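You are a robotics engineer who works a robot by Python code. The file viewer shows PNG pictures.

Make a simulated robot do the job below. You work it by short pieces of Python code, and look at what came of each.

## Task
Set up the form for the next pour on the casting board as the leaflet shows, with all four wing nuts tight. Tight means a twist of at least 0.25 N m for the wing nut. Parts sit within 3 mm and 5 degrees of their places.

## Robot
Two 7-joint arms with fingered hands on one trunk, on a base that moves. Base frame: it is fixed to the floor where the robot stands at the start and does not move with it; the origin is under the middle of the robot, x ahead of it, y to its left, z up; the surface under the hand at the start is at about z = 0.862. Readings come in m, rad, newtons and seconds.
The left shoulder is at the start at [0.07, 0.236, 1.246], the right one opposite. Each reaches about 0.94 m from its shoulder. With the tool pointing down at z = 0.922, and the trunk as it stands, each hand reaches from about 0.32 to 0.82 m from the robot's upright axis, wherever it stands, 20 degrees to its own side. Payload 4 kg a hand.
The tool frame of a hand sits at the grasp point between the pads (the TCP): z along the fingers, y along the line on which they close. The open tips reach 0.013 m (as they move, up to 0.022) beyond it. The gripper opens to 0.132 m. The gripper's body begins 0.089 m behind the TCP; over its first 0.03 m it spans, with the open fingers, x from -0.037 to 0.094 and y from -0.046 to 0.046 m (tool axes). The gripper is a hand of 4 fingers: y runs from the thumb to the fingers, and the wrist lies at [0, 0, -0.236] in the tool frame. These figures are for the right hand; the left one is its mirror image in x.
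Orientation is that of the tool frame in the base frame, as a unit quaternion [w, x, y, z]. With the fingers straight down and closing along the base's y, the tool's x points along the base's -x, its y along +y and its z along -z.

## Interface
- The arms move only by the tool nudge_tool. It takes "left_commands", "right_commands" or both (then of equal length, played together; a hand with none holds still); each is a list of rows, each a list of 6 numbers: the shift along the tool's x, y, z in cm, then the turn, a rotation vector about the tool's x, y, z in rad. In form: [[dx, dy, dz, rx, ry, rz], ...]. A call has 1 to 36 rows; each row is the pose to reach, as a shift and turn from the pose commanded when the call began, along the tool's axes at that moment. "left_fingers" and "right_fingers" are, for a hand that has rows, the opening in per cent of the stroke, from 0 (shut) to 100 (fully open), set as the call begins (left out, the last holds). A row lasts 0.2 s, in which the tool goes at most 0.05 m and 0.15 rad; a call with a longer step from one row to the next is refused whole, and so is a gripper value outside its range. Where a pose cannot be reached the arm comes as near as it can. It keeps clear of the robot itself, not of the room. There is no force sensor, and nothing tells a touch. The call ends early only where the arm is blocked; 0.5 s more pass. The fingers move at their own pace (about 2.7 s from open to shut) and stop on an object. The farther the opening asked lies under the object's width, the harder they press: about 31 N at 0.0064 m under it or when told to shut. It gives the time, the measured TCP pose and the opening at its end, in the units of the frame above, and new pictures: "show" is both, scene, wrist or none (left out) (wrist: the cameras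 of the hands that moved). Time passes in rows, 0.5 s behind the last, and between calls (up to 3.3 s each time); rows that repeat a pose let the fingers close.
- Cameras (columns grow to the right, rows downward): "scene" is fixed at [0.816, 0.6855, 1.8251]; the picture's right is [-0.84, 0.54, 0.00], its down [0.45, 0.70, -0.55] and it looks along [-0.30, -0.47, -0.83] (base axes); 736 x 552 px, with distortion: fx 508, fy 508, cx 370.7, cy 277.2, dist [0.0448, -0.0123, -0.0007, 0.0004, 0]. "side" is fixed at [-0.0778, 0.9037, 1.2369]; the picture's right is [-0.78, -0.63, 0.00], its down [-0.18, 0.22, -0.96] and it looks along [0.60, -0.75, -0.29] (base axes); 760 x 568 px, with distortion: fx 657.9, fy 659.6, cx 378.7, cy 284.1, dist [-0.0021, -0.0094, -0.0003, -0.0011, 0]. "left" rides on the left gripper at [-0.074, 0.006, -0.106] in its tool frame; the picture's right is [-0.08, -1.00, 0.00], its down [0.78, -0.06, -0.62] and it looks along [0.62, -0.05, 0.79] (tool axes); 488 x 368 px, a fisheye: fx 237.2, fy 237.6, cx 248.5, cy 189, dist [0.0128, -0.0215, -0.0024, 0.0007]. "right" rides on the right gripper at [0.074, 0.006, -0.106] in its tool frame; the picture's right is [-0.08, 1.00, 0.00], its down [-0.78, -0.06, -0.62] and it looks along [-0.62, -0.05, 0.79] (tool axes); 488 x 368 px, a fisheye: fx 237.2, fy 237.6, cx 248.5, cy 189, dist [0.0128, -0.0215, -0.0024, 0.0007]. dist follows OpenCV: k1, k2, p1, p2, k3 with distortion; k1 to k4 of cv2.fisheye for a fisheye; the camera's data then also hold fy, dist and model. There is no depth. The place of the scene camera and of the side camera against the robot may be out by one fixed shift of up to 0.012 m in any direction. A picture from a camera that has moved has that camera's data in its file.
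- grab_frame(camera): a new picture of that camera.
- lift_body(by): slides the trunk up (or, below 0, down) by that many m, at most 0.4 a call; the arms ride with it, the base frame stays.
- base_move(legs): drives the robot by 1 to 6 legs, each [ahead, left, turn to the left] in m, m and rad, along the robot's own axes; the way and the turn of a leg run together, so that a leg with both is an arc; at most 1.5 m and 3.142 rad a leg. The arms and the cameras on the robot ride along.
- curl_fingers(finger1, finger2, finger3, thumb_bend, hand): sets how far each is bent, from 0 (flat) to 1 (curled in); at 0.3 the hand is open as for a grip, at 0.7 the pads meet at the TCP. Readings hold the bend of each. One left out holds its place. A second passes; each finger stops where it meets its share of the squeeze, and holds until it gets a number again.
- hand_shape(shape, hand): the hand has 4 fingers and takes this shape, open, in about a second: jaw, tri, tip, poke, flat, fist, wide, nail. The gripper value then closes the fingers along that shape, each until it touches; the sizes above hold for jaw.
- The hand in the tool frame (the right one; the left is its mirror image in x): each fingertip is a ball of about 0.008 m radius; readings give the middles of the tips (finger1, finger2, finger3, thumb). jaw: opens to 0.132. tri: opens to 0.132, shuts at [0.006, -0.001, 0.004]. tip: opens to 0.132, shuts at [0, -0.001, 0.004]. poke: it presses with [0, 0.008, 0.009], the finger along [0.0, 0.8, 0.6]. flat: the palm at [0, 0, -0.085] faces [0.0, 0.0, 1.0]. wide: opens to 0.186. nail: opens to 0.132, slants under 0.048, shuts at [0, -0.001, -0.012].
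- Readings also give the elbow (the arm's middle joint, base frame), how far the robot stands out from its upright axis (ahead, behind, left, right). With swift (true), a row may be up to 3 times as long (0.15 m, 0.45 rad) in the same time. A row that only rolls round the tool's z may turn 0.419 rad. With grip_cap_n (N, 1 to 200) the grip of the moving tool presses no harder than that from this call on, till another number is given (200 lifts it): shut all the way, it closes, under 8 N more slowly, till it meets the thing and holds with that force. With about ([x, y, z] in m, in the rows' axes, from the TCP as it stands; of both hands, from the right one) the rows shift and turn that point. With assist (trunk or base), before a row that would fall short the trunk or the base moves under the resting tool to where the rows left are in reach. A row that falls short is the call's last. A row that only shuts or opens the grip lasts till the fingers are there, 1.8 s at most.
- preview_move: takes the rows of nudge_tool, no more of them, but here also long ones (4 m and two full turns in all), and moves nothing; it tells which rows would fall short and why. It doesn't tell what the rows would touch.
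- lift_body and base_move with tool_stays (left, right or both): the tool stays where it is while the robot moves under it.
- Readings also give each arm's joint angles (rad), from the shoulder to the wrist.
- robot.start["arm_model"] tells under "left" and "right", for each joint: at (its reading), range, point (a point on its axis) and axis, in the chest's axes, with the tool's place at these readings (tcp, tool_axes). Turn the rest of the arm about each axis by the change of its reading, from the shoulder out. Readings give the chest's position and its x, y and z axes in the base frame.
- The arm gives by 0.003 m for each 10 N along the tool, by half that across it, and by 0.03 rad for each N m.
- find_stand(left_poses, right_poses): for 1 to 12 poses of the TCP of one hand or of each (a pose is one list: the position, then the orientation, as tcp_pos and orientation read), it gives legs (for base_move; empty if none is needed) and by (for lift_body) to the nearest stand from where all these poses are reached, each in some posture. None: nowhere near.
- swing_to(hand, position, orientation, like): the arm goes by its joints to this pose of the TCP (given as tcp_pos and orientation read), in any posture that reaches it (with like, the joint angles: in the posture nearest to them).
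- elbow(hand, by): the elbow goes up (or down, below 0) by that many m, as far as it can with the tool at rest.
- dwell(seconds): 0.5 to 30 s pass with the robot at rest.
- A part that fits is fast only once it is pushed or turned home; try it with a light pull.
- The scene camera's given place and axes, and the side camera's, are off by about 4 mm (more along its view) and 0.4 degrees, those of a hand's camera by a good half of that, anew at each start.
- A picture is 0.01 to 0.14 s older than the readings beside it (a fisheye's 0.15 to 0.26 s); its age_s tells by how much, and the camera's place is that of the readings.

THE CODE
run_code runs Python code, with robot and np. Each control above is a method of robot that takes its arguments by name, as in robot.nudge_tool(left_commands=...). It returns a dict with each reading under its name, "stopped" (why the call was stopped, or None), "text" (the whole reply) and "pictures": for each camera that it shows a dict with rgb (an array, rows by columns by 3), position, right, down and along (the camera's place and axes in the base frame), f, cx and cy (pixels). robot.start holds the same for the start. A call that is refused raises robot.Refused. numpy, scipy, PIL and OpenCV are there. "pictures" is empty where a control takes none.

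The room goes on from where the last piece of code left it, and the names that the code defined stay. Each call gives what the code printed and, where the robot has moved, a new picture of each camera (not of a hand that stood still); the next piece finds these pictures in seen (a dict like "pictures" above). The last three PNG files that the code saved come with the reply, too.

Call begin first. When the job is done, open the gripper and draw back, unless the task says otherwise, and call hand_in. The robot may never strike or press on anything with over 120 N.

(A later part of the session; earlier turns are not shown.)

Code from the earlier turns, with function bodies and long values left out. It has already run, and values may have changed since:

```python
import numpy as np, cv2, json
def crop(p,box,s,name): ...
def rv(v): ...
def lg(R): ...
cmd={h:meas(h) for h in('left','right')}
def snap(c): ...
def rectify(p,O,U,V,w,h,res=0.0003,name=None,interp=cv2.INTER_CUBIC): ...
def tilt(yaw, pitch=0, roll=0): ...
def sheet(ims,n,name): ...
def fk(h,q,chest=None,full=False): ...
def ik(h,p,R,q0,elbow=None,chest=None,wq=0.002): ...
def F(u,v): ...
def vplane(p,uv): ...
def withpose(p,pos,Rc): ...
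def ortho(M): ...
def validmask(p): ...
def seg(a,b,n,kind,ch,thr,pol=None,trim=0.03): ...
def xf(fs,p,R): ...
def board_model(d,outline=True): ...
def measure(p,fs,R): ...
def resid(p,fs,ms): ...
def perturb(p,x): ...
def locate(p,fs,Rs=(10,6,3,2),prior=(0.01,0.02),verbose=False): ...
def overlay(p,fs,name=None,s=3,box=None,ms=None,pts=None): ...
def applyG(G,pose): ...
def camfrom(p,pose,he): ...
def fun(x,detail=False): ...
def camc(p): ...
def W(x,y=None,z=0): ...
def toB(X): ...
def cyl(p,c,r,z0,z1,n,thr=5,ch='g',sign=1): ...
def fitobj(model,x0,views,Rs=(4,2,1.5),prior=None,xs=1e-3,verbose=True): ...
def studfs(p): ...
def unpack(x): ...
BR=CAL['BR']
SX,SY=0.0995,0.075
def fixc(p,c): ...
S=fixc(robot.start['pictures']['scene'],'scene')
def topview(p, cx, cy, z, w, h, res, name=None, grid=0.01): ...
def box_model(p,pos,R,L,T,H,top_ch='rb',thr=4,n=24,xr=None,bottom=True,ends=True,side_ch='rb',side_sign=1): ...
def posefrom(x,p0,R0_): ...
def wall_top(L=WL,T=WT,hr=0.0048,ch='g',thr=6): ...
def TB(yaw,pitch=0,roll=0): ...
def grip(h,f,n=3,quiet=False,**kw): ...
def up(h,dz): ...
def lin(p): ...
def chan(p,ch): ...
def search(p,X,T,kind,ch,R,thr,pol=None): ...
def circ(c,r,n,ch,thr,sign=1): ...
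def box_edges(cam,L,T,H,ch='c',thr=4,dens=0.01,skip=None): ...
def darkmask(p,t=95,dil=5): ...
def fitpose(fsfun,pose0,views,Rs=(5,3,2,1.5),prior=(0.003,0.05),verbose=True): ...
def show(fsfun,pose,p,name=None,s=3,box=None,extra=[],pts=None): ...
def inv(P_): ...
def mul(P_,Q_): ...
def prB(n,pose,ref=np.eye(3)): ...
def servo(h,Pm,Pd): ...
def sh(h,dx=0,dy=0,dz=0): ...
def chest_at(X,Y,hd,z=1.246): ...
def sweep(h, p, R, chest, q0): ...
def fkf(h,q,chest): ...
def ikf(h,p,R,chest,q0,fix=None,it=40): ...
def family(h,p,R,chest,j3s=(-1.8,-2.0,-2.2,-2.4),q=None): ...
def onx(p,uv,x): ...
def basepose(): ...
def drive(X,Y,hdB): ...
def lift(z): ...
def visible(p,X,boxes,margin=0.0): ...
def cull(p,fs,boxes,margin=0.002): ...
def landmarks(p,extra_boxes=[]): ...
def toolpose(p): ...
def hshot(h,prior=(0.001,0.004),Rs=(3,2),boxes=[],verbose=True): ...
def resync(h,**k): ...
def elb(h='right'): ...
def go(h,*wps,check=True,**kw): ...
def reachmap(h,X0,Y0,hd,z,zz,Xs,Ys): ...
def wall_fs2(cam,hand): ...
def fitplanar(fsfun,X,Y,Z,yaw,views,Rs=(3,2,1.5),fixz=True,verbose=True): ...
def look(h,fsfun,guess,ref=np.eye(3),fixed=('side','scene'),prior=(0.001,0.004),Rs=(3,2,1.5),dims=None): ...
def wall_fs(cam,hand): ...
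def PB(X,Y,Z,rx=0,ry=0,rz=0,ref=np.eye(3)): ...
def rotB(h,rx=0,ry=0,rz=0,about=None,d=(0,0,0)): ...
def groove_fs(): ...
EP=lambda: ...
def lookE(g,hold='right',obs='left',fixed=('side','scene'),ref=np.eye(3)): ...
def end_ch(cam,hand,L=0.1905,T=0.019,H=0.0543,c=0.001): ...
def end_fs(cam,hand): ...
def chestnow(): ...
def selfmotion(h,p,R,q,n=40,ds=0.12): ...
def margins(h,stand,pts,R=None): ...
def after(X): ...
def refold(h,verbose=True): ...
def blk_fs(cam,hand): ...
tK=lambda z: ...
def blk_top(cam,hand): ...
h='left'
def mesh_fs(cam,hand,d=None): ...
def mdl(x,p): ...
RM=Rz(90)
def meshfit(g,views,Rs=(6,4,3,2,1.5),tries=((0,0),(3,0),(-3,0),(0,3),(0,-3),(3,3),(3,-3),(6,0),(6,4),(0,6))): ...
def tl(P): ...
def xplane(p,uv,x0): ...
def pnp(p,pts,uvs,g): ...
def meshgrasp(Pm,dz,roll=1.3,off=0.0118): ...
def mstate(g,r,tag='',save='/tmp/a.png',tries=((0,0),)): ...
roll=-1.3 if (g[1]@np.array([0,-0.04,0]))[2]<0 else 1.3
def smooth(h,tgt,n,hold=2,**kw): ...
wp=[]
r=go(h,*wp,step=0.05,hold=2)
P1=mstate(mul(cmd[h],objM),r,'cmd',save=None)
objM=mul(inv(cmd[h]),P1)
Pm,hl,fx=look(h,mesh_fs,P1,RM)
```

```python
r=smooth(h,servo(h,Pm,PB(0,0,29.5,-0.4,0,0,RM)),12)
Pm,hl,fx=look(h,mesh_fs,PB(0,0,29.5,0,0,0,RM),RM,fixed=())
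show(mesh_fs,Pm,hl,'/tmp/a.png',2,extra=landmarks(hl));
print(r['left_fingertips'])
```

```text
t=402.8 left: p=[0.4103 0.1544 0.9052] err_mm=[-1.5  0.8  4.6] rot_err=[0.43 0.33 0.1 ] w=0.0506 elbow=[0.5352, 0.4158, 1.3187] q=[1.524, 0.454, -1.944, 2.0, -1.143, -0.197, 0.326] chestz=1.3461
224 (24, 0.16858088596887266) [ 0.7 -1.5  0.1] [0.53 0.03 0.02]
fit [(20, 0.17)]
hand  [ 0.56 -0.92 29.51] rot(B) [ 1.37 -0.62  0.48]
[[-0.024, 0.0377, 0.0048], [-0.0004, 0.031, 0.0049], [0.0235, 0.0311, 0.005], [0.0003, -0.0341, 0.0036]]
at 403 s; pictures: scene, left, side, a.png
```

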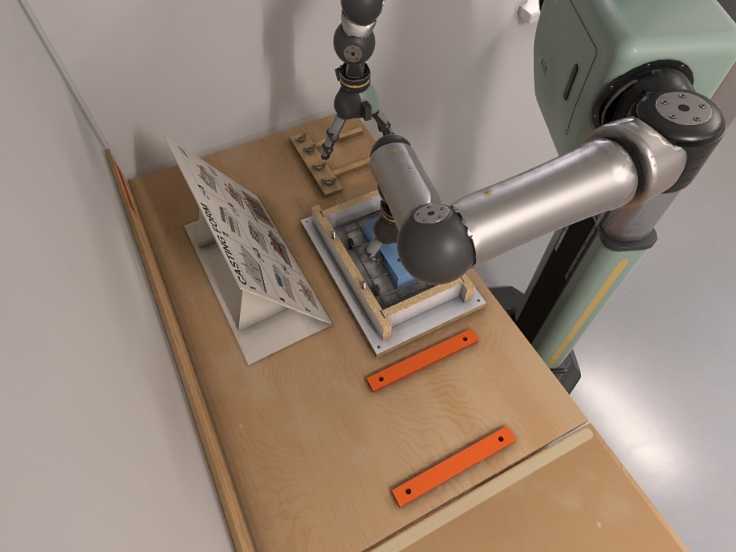

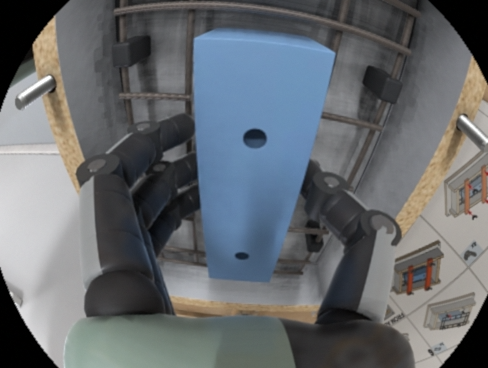

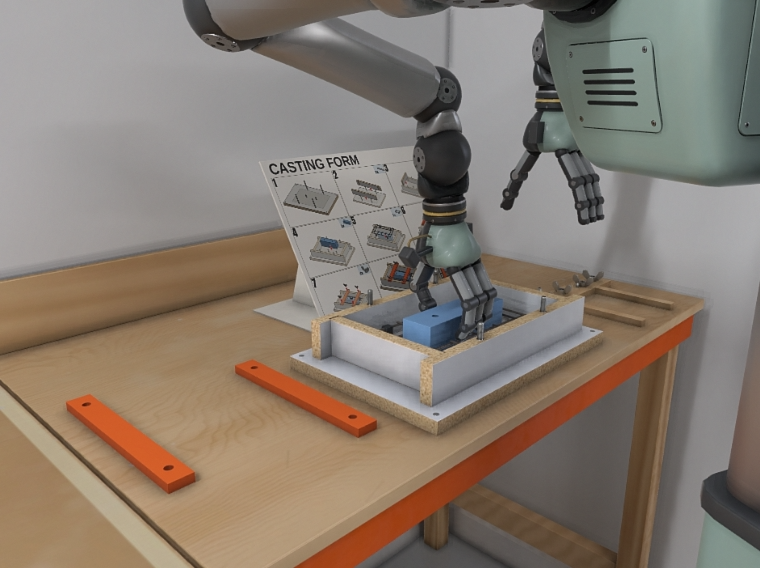

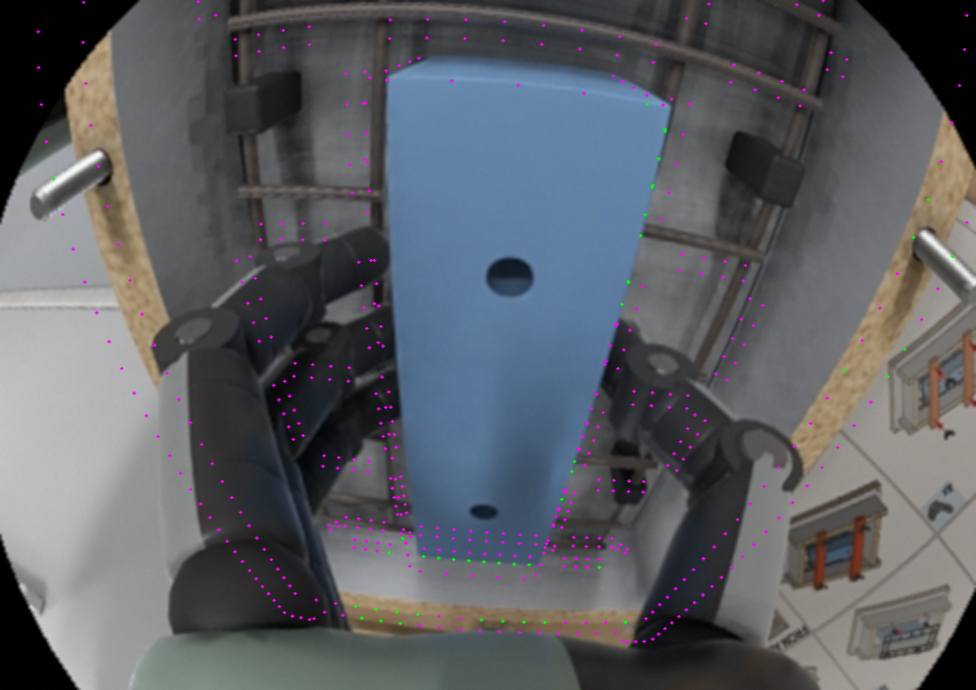

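```python
r=go(h,sh(h,0,0,5),hold=1)
r=go(h,sh(h,0,0,2),f=60,hold=4)
print(r['left_fingertips'])
r=go(h,sh(h,0,0,50),step=0.015)
r=go(h,(W(0,0.035,0.125),TB(90,0)),hold=2)
hl=hshot(h)
Pm=fitplanar(mesh_fs,0,0,0.0232,90,[hl],Rs=(6,4,3,2,1.5)); prB('mesh',Pm,RM)
show(mesh_fs,Pm,hl,'/tmp/a.png',3,extra=landmarks(hl))
topview(hl,0,0,0.0245,0.32,0.22,0.00035,'/tmp/b.png');
```

```text
t=403.6 left: p=[0.4114 0.1544 0.9076] err_mm=[-0.4  0.8  2. ] rot_err=[0.42 0.17 0.02] w=0.0487 elbow=[0.535, 0.4159, 1.3203] q=[1.525, 0.454, -1.943, 2.007, -1.147, -0.199, 0.332] chestz=1.347
t=405.1 left: p=[0.4114 0.1543 0.9076] err_mm=[-0.4  0.7  0. ] rot_err=[ 0.25  0.01 -0.05] w=0.077 elbow=[0.5359, 0.4148, 1.3203] q=[1.525, 0.456, -1.943, 2.011, -1.145, -0.206, 0.332] chestz=1.3471
[[-0.023, 0.0481, 0.0046], [0.0002, 0.048, 0.0048], [0.0233, 0.0472, 0.0053], [0.0001, -0.0478, 0.0041]]
t=406.2 left: p=[0.4111 0.1535 0.9583] err_mm=[-0.7 -0.1  0.7] rot_err=[ 0.17 -0.07 -0.04] w=0.0776 elbow=[0.5369, 0.4221, 1.3479] q=[1.609, 0.476, -1.874, 2.087, -1.222, -0.12, 0.401] chestz=1.3471
t=407.3 left: p=[0.4138 0.1752 0.9929] err_mm=[-0.5  0.4 -1. ] rot_err=[0.09 0.24 0.18] w=0.0776 elbow=[0.53, 0.4128, 1.4024] q=[1.775, 0.447, -1.941, 2.154, -1.234, 0.0, 0.494] chestz=1.3475
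225 (147, 0.18965998240667997) [-0.  -1.  -0.4] [0.08 0.48 0.14]
fit [(126, 0.26)]
mesh [-1.91  1.5  23.2 ] rot(B) [ 0.    0.   -2.51]
at 407 s; pictures: scene, left, side, a.png, b.png
```

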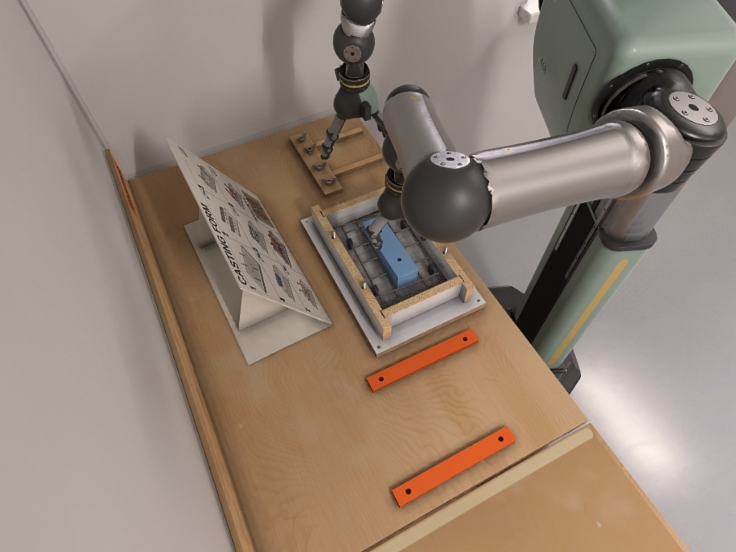

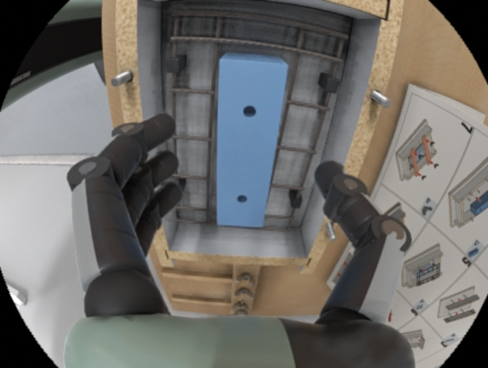

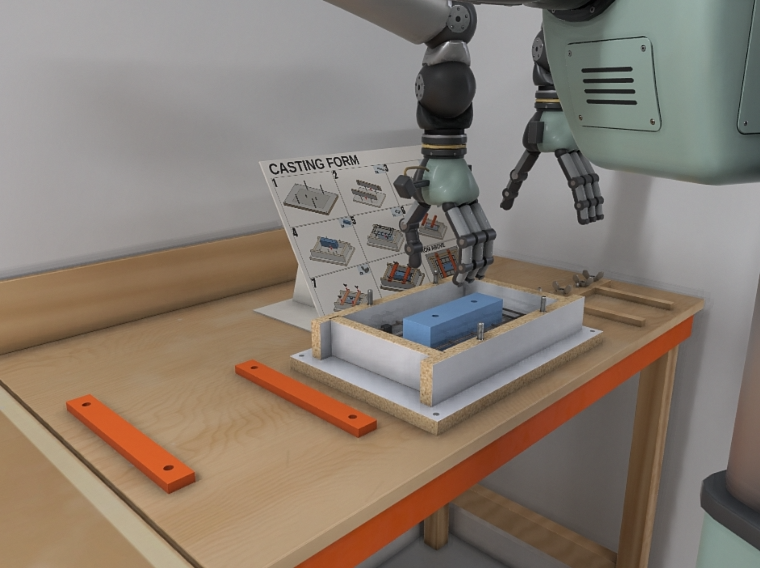

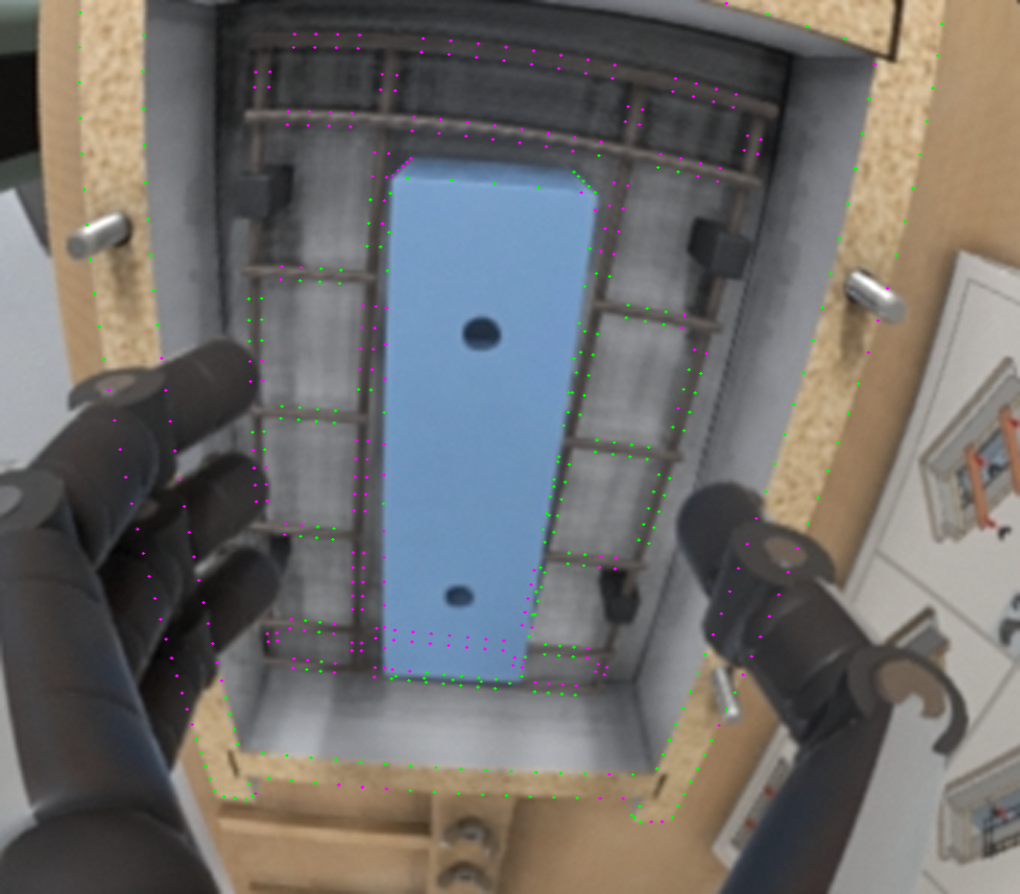

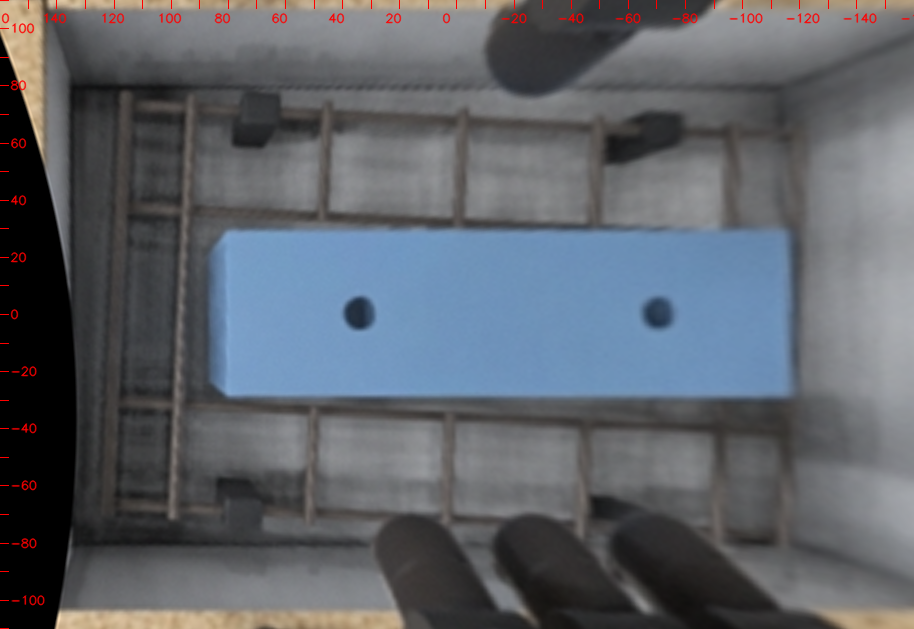

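```python
P2=fitpose(mesh_fs,Pm,[hl],Rs=(2,1.5)); prB('6dof',P2,RM)
g=meshgrasp(Pm,0.05,roll)
r=go(h,g,hold=2)
hl=hshot(h)
Pm=fitplanar(mesh_fs,-0.0019,0.0015,0.0232,87.5,[hl],Rs=(3,2,1.5)); prB('mesh',Pm,RM)
tp=toolpose(hl); corr=mul(cmd[h],inv(tp)); print('cmd-true',np.round(1000*BR.T@(cmd[h][0]-tp[0]),1))
g=meshgrasp(Pm,0.0035,roll); g=(g[0]+cmd[h][0]-tp[0],g[1])
r=go(h,(g[0]+[0,0,0.012],g[1]),g,step=0.008,hold=2)
v=snap(h); crop(v,(0,0,488,368),2,'/tmp/a.png'); print(r['left_fingertips'])
```

```text
fit [(126, 0.21)]
6dof [-1.8   1.45 23.01] rot(B) [-0.44  0.33 -2.6 ]
t=408.5 left: p=[0.4092 0.1531 0.9439] err_mm=[-1.1 -0.3  1.8] rot_err=[ 0.08  0.16 -0.16] w=0.0776 elbow=[0.5307, 0.3858, 1.3647] q=[1.665, 0.368, -1.986, 2.023, -1.182, -0.065, 0.391] chestz=1.3475
226 (101, 0.21137414870590543) [-1.5 -0.9  0.5] [0.15 0.21 0.29]
fit [(60, 0.17)]
mesh [-1.96  1.6  23.2 ] rot(B) [ 0.    0.   -2.49]
cmd-true [ 1.5  0.8 -0.3]
t=410.3 left: p=[0.4091 0.1538 0.8957] err_mm=[-2.7 -0.4  0.4] rot_err=[ 0.08  0.16 -0.33] w=0.0798 elbow=[0.5288, 0.3792, 1.3392] q=[1.595, 0.342, -2.053, 1.953, -1.114, -0.131, 0.34] chestz=1.343
[[-0.023, 0.0481, 0.0046], [0.0002, 0.048, 0.0048], [0.0228, 0.0485, 0.0047], [0.0002, -0.0488, 0.0041]]
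at 410 s; pictures: scene, left, side, a.png
```

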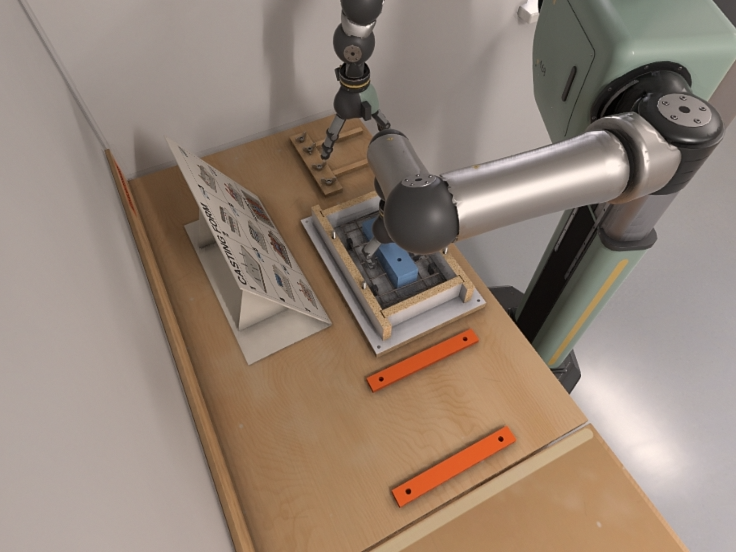

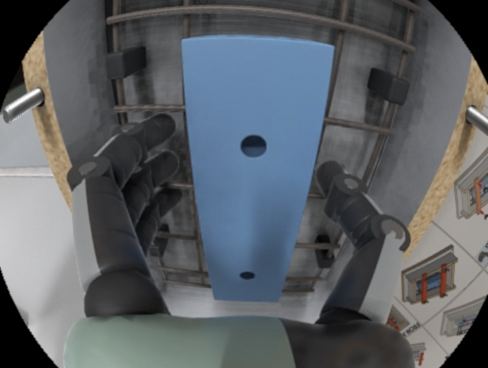

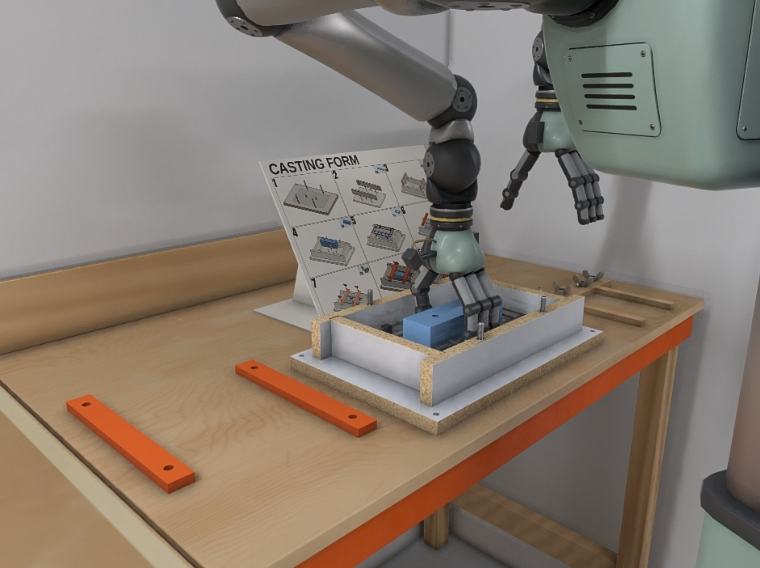

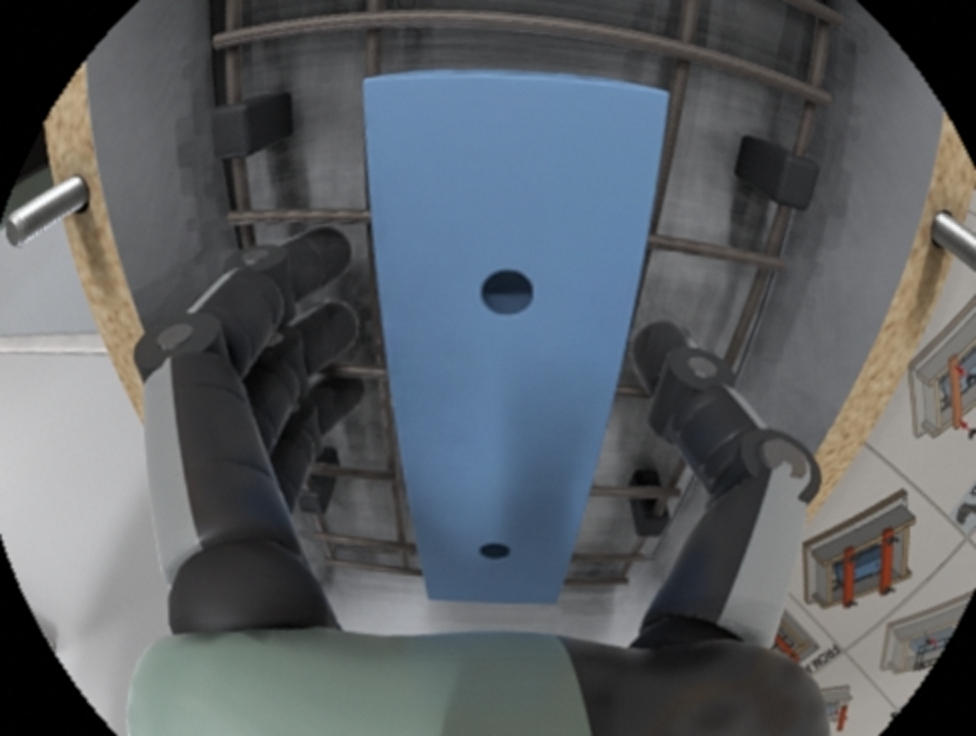

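```python
r=grip(h,57,n=2,grip_cap_n=8)
r=grip(h,0,n=6,grip_cap_n=8)
r=go(h,sh(h,0,0,0.8))
r=go(h,rotB(h,0,0,2.5,about=Pm[0],d=(1.3,-1.6,0)),step=0.001,rstep=0.012)
r=go(h,sh(h,0,0,-0.8),hold=1)
r=grip(h,59,n=4)
r=go(h,sh(h,0,0,50),step=0.012)
r=go(h,(W(0,0.035,0.125),TB(90,0)),f=100,hold=4)
hl=hshot(h)
Pm=fitplanar(mesh_fs,0,0,0.0232,90,[hl],Rs=(5,3,2,1.5)); prB('mesh',Pm,RM)
topview(hl,0,0,0.0245,0.32,0.22,0.00035,'/tmp/b.png');
show(mesh_fs,Pm,hl,'/tmp/a.png',3,extra=landmarks(hl));
```

```text
w 0.0755 [[-0.0231, 0.045, 0.0054], [0.0006, 0.0453, 0.0046], [0.0221, 0.0454, 0.0055], [-0.0001, -0.0481, 0.0038]] [0.47, 0.47, 0.47, 0.47]
w 0.067 [[-0.0226, 0.0405, 0.0067], [0.0004, 0.0407, 0.0044], [0.0233, 0.0404, 0.0059], [-0.0004, -0.0432, 0.0043]] [0.5, 0.5, 0.5, 0.5]
t=413.3 left: p=[0.4092 0.1537 0.8956] err_mm=[-2.6 -0.5 -0.5] rot_err=[ 0.08  0.16 -0.33] w=0.067 elbow=[0.5288, 0.3792, 1.3392] q=[1.593, 0.344, -2.053, 1.953, -1.112, -0.129, 0.34] chestz=1.343
t=414.3 left: p=[0.411  0.1527 0.8952] err_mm=[-1.4  0.2 -0.9] rot_err=[ 0.1   0.15 -0.31] w=0.067 elbow=[0.5279, 0.378, 1.3367] q=[1.59, 0.344, -2.046, 1.946, -1.115, -0.129, 0.377] chestz=1.343
t=414.7 left: p=[0.4111 0.1527 0.8952] err_mm=[-1.3  0.2 -0.1] rot_err=[ 0.1   0.15 -0.31] w=0.067 elbow=[0.5279, 0.378, 1.3367] q=[1.59, 0.344, -2.046, 1.946, -1.117, -0.129, 0.377] chestz=1.343
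w 0.0773 [[-0.0231, 0.046, 0.0058], [0.0001, 0.0471, 0.006], [0.0231, 0.0472, 0.0054], [-0.0011, -0.0493, 0.0037]] [0.47, 0.47, 0.47, 0.47]
t=417.9 left: p=[0.4121 0.1519 0.946 ] err_mm=[-0.3 -0.6  0.7] rot_err=[ 0.1   0.15 -0.31] w=0.0773 elbow=[0.5294, 0.3891, 1.3656] q=[1.677, 0.375, -1.977, 2.025, -1.189, -0.051, 0.431] chestz=1.343
t=419.2 left: p=[0.4119 0.174  0.9944] err_mm=[-2.4 -0.8  0.5] rot_err=[-0.   -0.   -0.22] w=0.1315 elbow=[0.528, 0.4135, 1.4006] q=[1.791, 0.445, -1.93, 2.162, -1.243, 0.016, 0.499] chestz=1.3396
228 (154, 0.17912874562472839) [ 0.1 -3.4  0.9] [ 0.31  0.44 -0.23]
fit [(101, 0.18)]
mesh [-0.8  -0.79 23.2 ] rot(B) [ 0.    0.   -0.67]
at 419 s; pictures: scene, left, side, b.png, a.png
```

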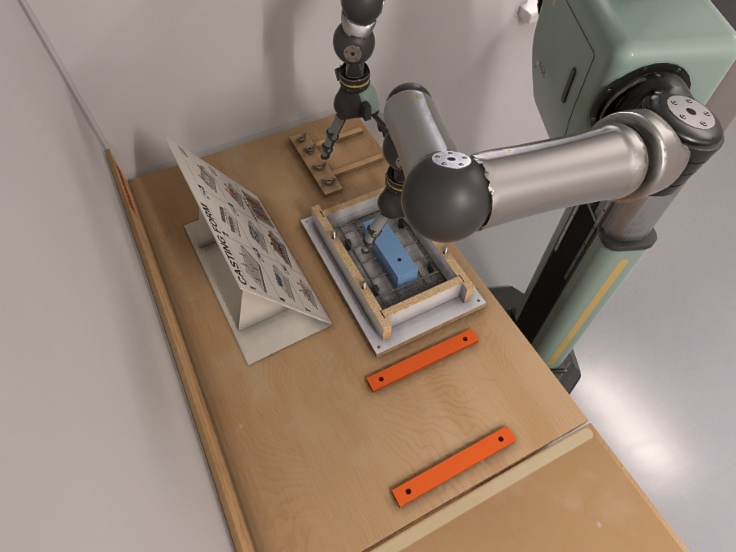

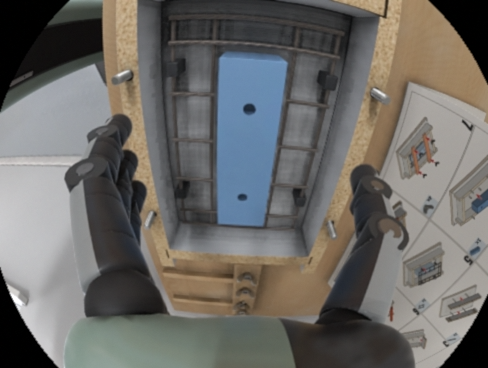

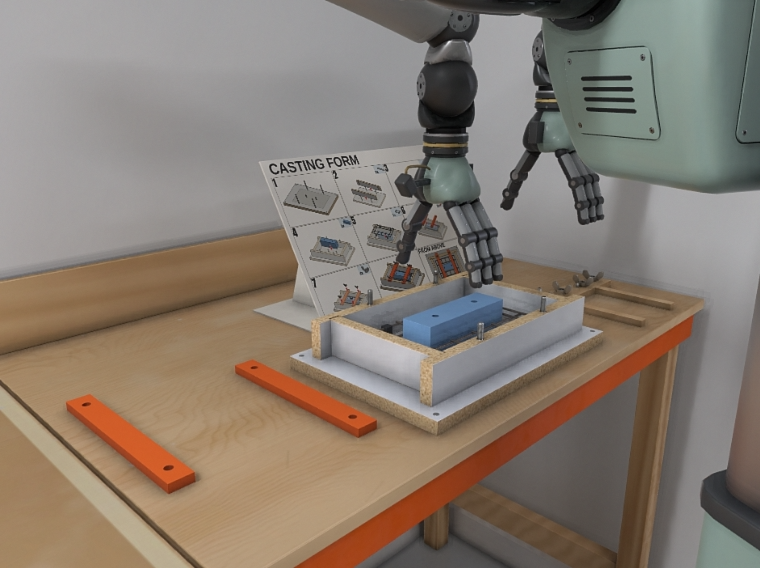

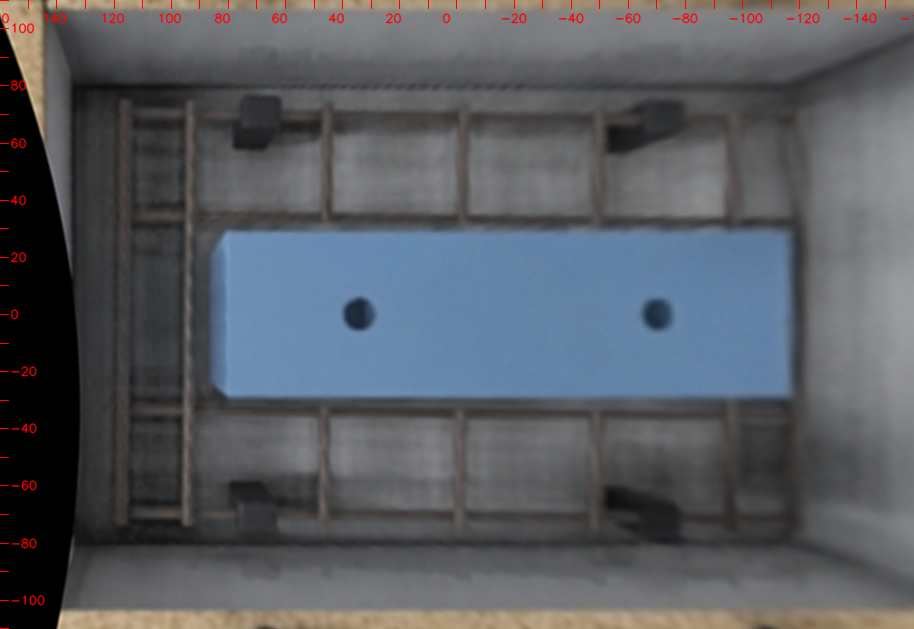

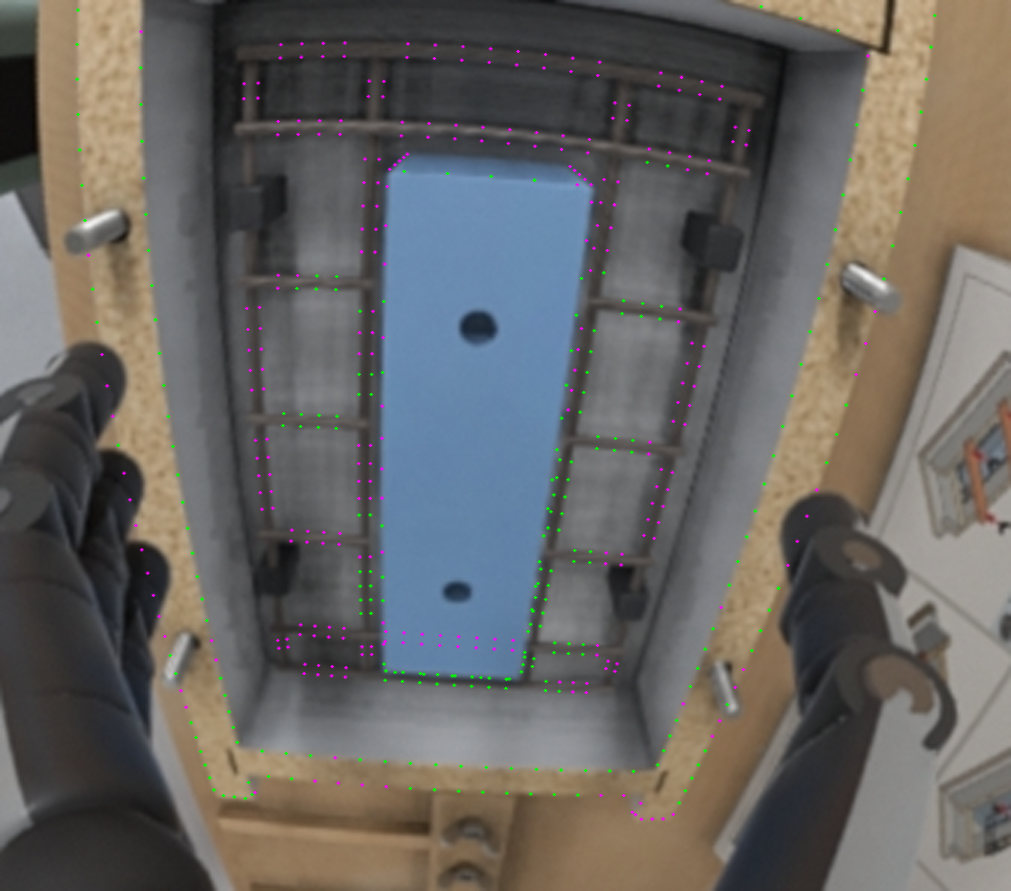

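```python
PMESH=Pm
r=go(h,(W(0.03,0.16,0.16),TB(60,0)),(W(0.13,0.25,0.11),TB(0,0)),hold=2,grip_cap_n=200)
v=snap(h); v['mask']=darkmask(v); vb=camc(v)
fx=[fixc(snap(c),c) for c in('side','scene')]
topview(vb,0.07,0.25,-0.007,0.14,0.28,0.0003,'/tmp/a.png')
topview(S,0.09,0.36,-0.007,0.40,0.32,0.0005,'/tmp/b.png');
```

```text
t=423.9 left: p=[0.5626 0.3764 0.9771] err_mm=[-2.2  0.3 -1.8] rot_err=[ 0.13  0.34 -0.12] w=0.1318 elbow=[0.4886, 0.6296, 1.3958] q=[1.899, 1.079, -2.183, 2.047, -1.218, -0.007, -1.833] chestz=1.3486
at 424 s; pictures: scene, left, side, a.png, b.png
```

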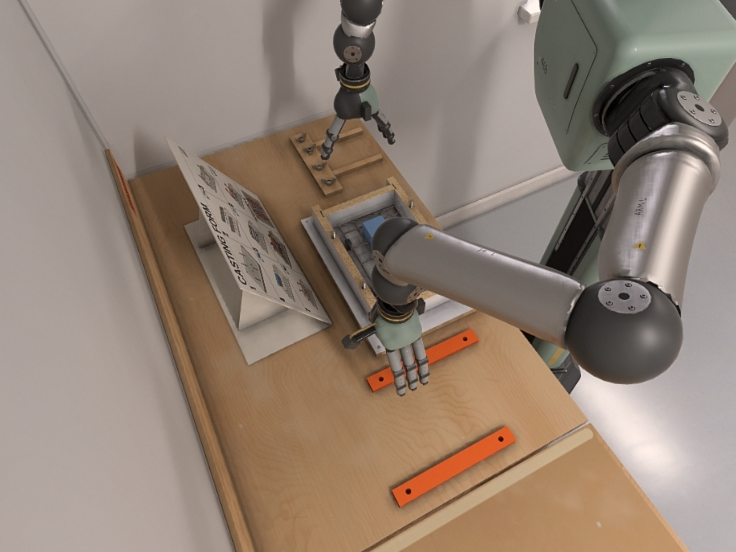

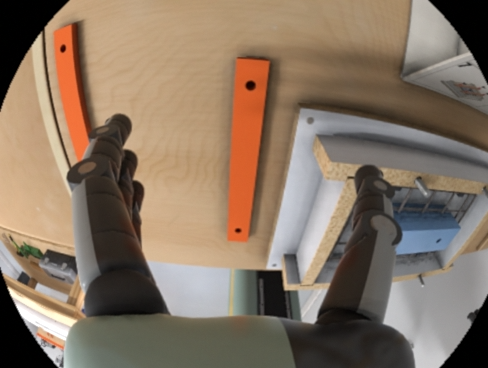

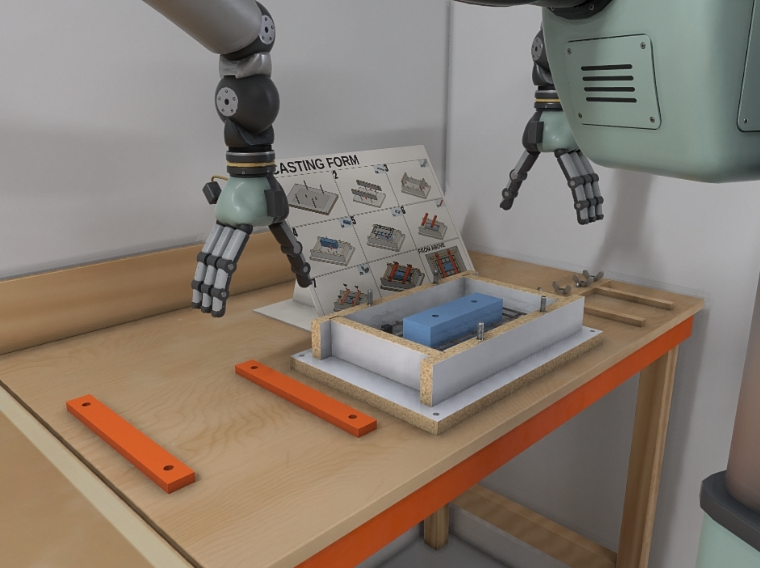

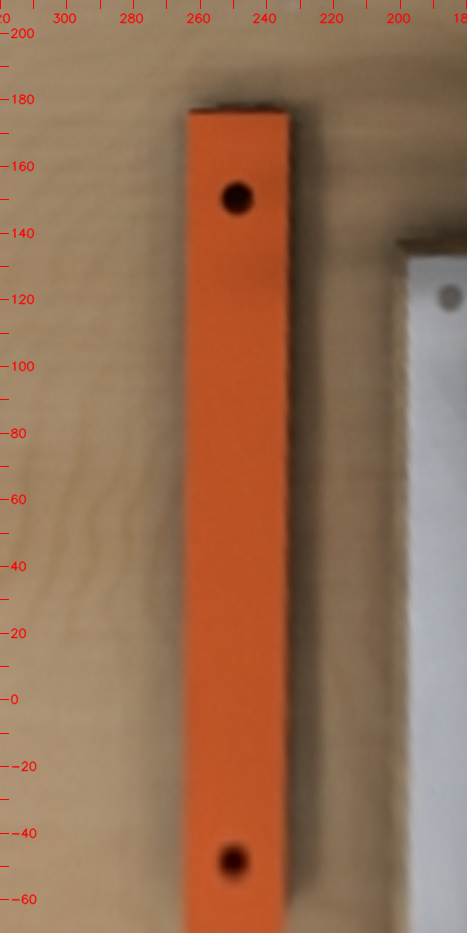

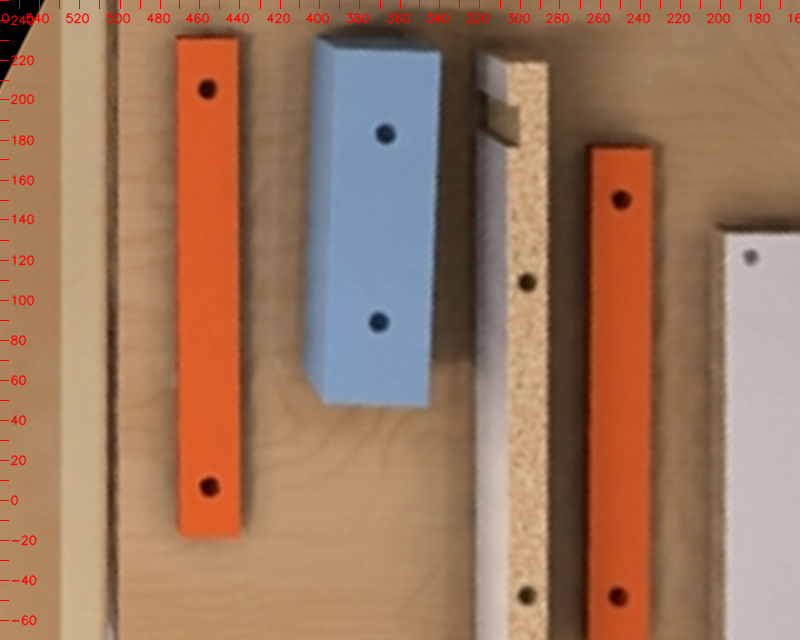

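```python
BD=[0.250,0.030,0.012,0.005]
def bar_fs(cam,hand,d=None):
    L_,T_,H_,rh=d if d is not None else BD
    fs=[]
    vx={1:cam[0]>0.125,-1:cam[0]<-0.125}; vy={1:cam[1]>0.015,-1:cam[1]<-0.015}
    for a in(-1,1):
        fs.append(seg([-L_/2,a*T_/2,0],[L_/2,a*T_/2,0],24,'step','c',4,None,trim=0.02))
        fs.append(seg([a*L_/2,-T_/2,0],[a*L_/2,T_/2,0],5,'step','c',4,None,trim=0.15))
        if vy[a] and abs(cam[1])>0.25*abs(cam[2]): fs.append(seg([-L_/2,a*T_/2,-H_],[L_/2,a*T_/2,-H_],24,'step','c',4,None,trim=0.02))
        if vx[a] and abs(cam[0])-0.125>0.25*abs(cam[2]): fs.append(seg([a*L_/2,-T_/2,-H_],[a*L_/2,T_/2,-H_],5,'step','c',4,None,trim=0.15))
        fs.append(circ([a*SX,0,0],rh,14,'lr',4,1))
    return fs
def mdl(x,p):
    g=PB(51,249,-7)
    return xf(bar_fs(g[1].T@(p['position']-g[0]),0,x[4:8]),W(x[0],x[1],x[3]),BR@rv([0,0,x[2]]))
vbl=locate(vb,landmarks(vb),Rs=(3,2),prior=(0.001,0.004),verbose=True)
x=fitobj(mdl,[0.051,0.249,-0.005,-0.007]+BD,[vbl]+fx,Rs=(3,2,1.5))
print(np.round(x*1000,2))
overlay(fx[0],mdl(x,fx[0]),'/tmp/a.png',6,box=(225,350,390,445),ms=measure(fx[0],mdl(x,fx[0]),1.5))
overlay(vbl,mdl(x,vbl),'/tmp/b.png',4,box=(200,45,300,255),ms=measure(vbl,mdl(x,vbl),1.5));
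```

```text
229 (171, 0.1427078428052933) [ 0.2 -0.4 -3.3] [ 0.04  0.42 -0.14]
fit [(86, 0.14), (115, 0.14), (79, 0.21)]
[ 50.6  249.54  -7.88  -7.17 248.56  29.58  12.21   4.95]
at 424 s; pictures: a.png, b.png
```

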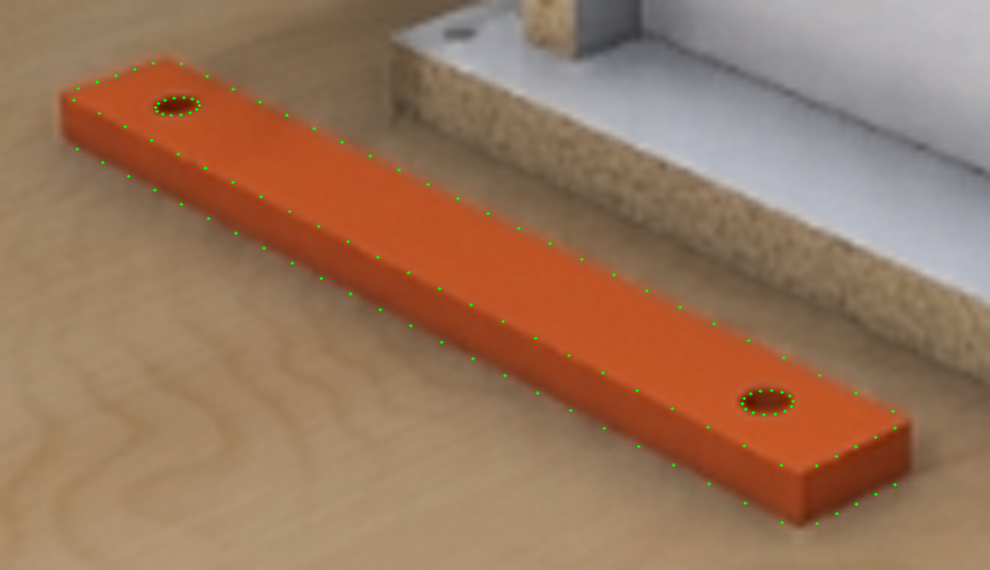

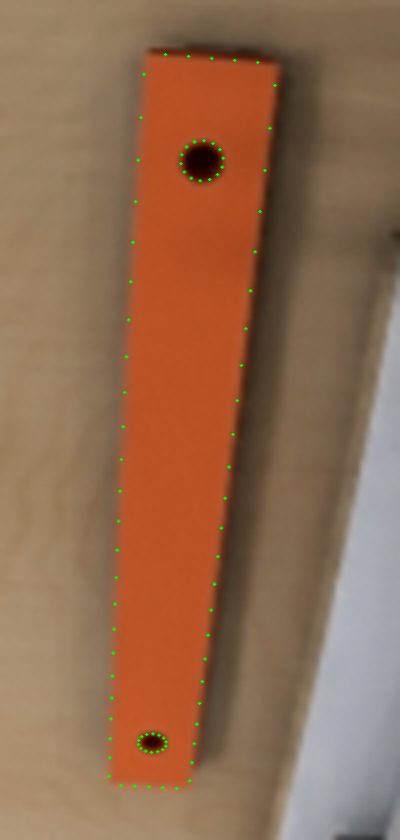

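```python
BD=[0.2488,0.0297,0.012,0.005]
def bargrasp(Pb,dz,off=0.020):
    Rg=TB(np.degrees(lg(BR.T@Pb[1]))[2])
    return (Pb[0]+Pb[1]@np.array([off,0,0])+Rg@np.array([0,0.0005,0])+[0,0,dz],Rg)
def bstate(g,r,tag='',save='/tmp/a.png',planar=False,Rs=(4,3,2,1.5)):
    v=snap(h); v['mask']=darkmask(v); hc=camc(v)
    if planar:
        q=toB(g[0]); P_=fitplanar(bar_fs,q[0],q[1],q[2],np.degrees(lg(BR.T@g[1]))[2],[hc],Rs=Rs,fixz=False)
    else: P_=fitpose(bar_fs,g,[hc],Rs=Rs)
    prB(tag+' bar',P_)
    T=mul(inv(cmd[h]),P_); print(' in tool',np.round(T[0]*1000,1),'tips',np.round(1000*np.array(r[h+'_fingertips']),1).tolist(),'w',r[h+'_gripper_width'])
    if save: show(bar_fs,P_,hc,save,3)
    return P_
Pb=PB(50.6,249.5,-7.2,0,0,-0.45)
r=go(h,bargrasp(Pb,0.027),f=34,step=0.02,hold=4)
Pb=bstate(Pb,r,planar=True,Rs=(6,4,2,1.5))
```

```text
t=426.3 left: p=[0.5048 0.3808 0.8879] err_mm=[-0.8 -0.9 -0.8] rot_err=[-0.11  0.12 -0.01] w=0.0449 elbow=[0.4924, 0.628, 1.3395] q=[1.656, 1.086, -2.185, 2.121, -1.08, -0.237, -1.798] chestz=1.3407
fit [(79, 0.13)]
 bar [ 49.74 249.7   -7.18] rot(B) [ 0.   0.  -0.4]
 in tool [20.9 -0.3 27. ] tips [[-23.4, 29.9, 5.6], [0.0, 30.1, 5.5], [23.8, 29.0, 4.4], [-0.9, -31.4, 2.5]] w 0.0449
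at 426 s; pictures: scene, left, side, a.png
```

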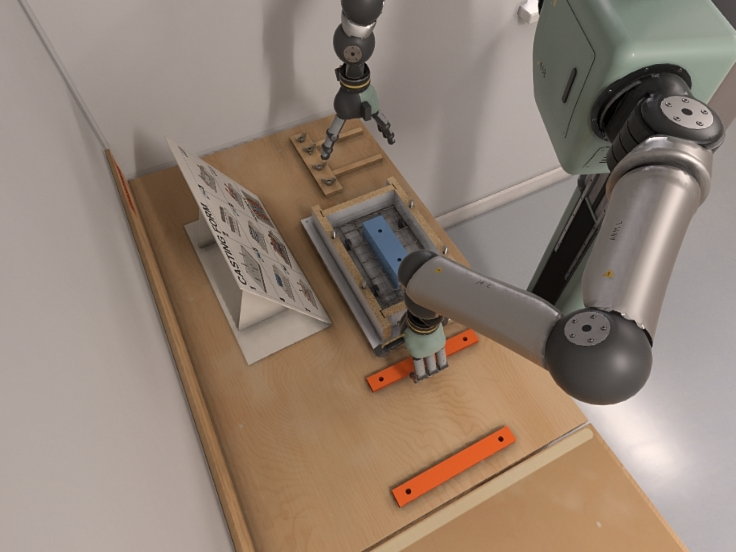

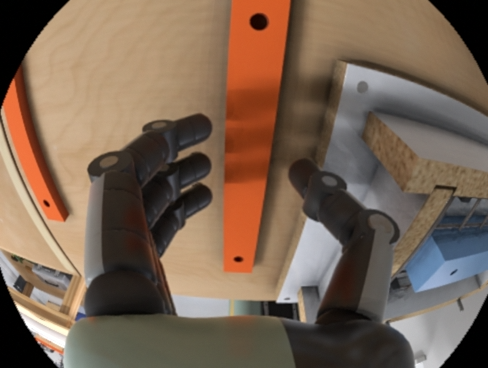

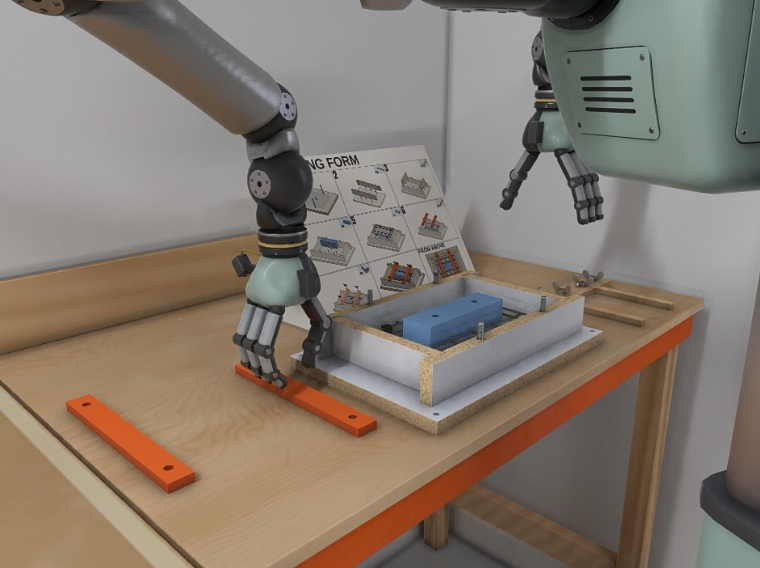

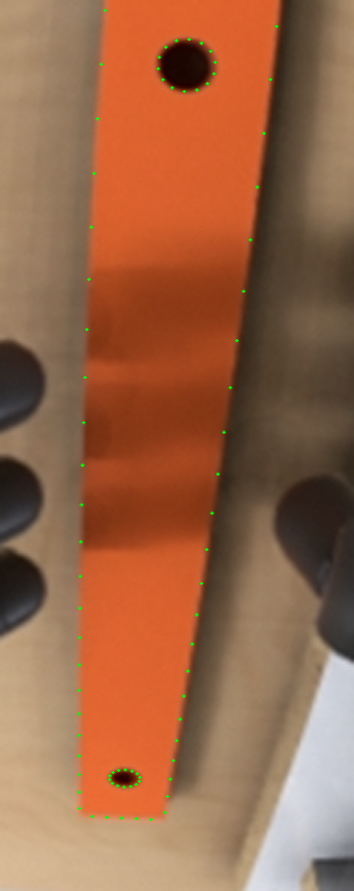

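```python
def bargrasp(Pb,dz,off=0.020,roll=-2):
    Rg=TB(np.degrees(lg(BR.T@Pb[1]))[2])@rv([np.radians(roll),0,0])
    return (Pb[0]+Pb[1]@np.array([off,0,0])+Rg@np.array([0,0.0005,0])+[0,0,dz],Rg)
r=go(h,bargrasp(Pb,0.008),step=0.01)
r=go(h,bargrasp(Pb,0.0013),step=0.003,hold=2)
Pb=bstate(Pb,r,planar=True,save=None)
r=grip(h,27,n=2)
r=grip(h,0,n=5,grip_cap_n=8)
r=grip(h,0,n=4,grip_cap_n=200)
P1=bstate(Pb,r,'grip',save=None)
r=go(h,sh(h,0,0,10),step=0.004,hold=2)
P1=bstate((P1[0]+[0,0,0.01],P1[1]),r,'lift')
fx=[fixc(snap(c),c) for c in('side','scene')]
prB('fixed',fitpose(bar_fs,P1,fx,Rs=(3,2,1.5)))
```

```text
t=427.2 left: p=[0.5034 0.3799 0.8693] err_mm=[-1.4 -2.1 -0.4] rot_err=[-0.04  0.22 -0.07] w=0.0446 elbow=[0.4987, 0.6158, 1.3267] q=[1.555, 1.037, -2.142, 2.068, -1.082, -0.281, -1.791] chestz=1.3465
t=428.3 left: p=[0.5048 0.3804 0.8652] err_mm=[ 0.  -1.6  2.2] rot_err=[-0.5   0.13  0.05] w=0.0441 elbow=[0.5007, 0.6159, 1.3239] q=[1.545, 1.038, -2.143, 2.058, -1.066, -0.284, -1.805] chestz=1.3465
fit [(76, 0.12)]
 bar [ 50.39 251.2   -9.18] rot(B) [ 0.    0.   -0.36]
 in tool [19.4  0.9  3.3] tips [[-23.3, 30.7, 5.0], [0.0, 30.1, 5.5], [23.6, 30.3, 4.3], [0.3, -31.5, 3.5]] w 0.0441
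w 0.0335 [[-0.024, 0.0262, 0.0072], [-0.0002, 0.0256, 0.0053], [0.0232, 0.0262, 0.0054], [-0.0003, -0.0252, 0.0028]] [0.59, 0.59, 0.59, 0.61]
w 0.028 [[-0.0228, 0.0207, 0.0052], [0.0002, 0.0219, 0.0044], [0.0226, 0.0217, 0.0044], [-0.0002, -0.0217, 0.0027]] [0.62, 0.62, 0.62, 0.62]
w 0.0274 [[-0.0223, 0.02, 0.0051], [0.0001, 0.0208, 0.0051], [0.0234, 0.0209, 0.0045], [-0.0009, -0.0209, 0.0023]] [0.63, 0.63, 0.62, 0.62]
fit [(72, 0.13)]
grip bar [ 50.27 250.38  -7.97] rot(B) [-0.14 -0.07 -1.13]
 in tool [19.5  0.1  2.1] tips [[-22.3, 20.0, 5.1], [0.1, 20.8, 5.1], [23.4, 20.9, 4.5], [-0.9, -20.9, 2.3]] w 0.0274
t=433.6 left: p=[0.5036 0.3814 0.873 ] err_mm=[-1.2 -0.6  0. ] rot_err=[ 0.08  0.22 -0.18] w=0.0274 elbow=[0.4965, 0.6168, 1.328] q=[1.562, 1.042, -2.135, 2.077, -1.094, -0.278, -1.784] chestz=1.3451
fit [(70, 0.11)]
lift bar [ 50.23 250.45   1.99] rot(B) [-0.4  -0.35 -1.14]
 in tool [19.5  0.2  2.2] tips [[-22.3, 20.0, 5.1], [0.1, 20.8, 5.1], [23.4, 20.9, 4.5], [-0.9, -20.9, 2.3]] w 0.0274
fit [(80, 0.23), (79, 0.16)]
fixed [ 49.91 249.99   1.91] rot(B) [-1.92  0.02 -1.2 ]
at 434 s; pictures: scene, left, side, a.png
```

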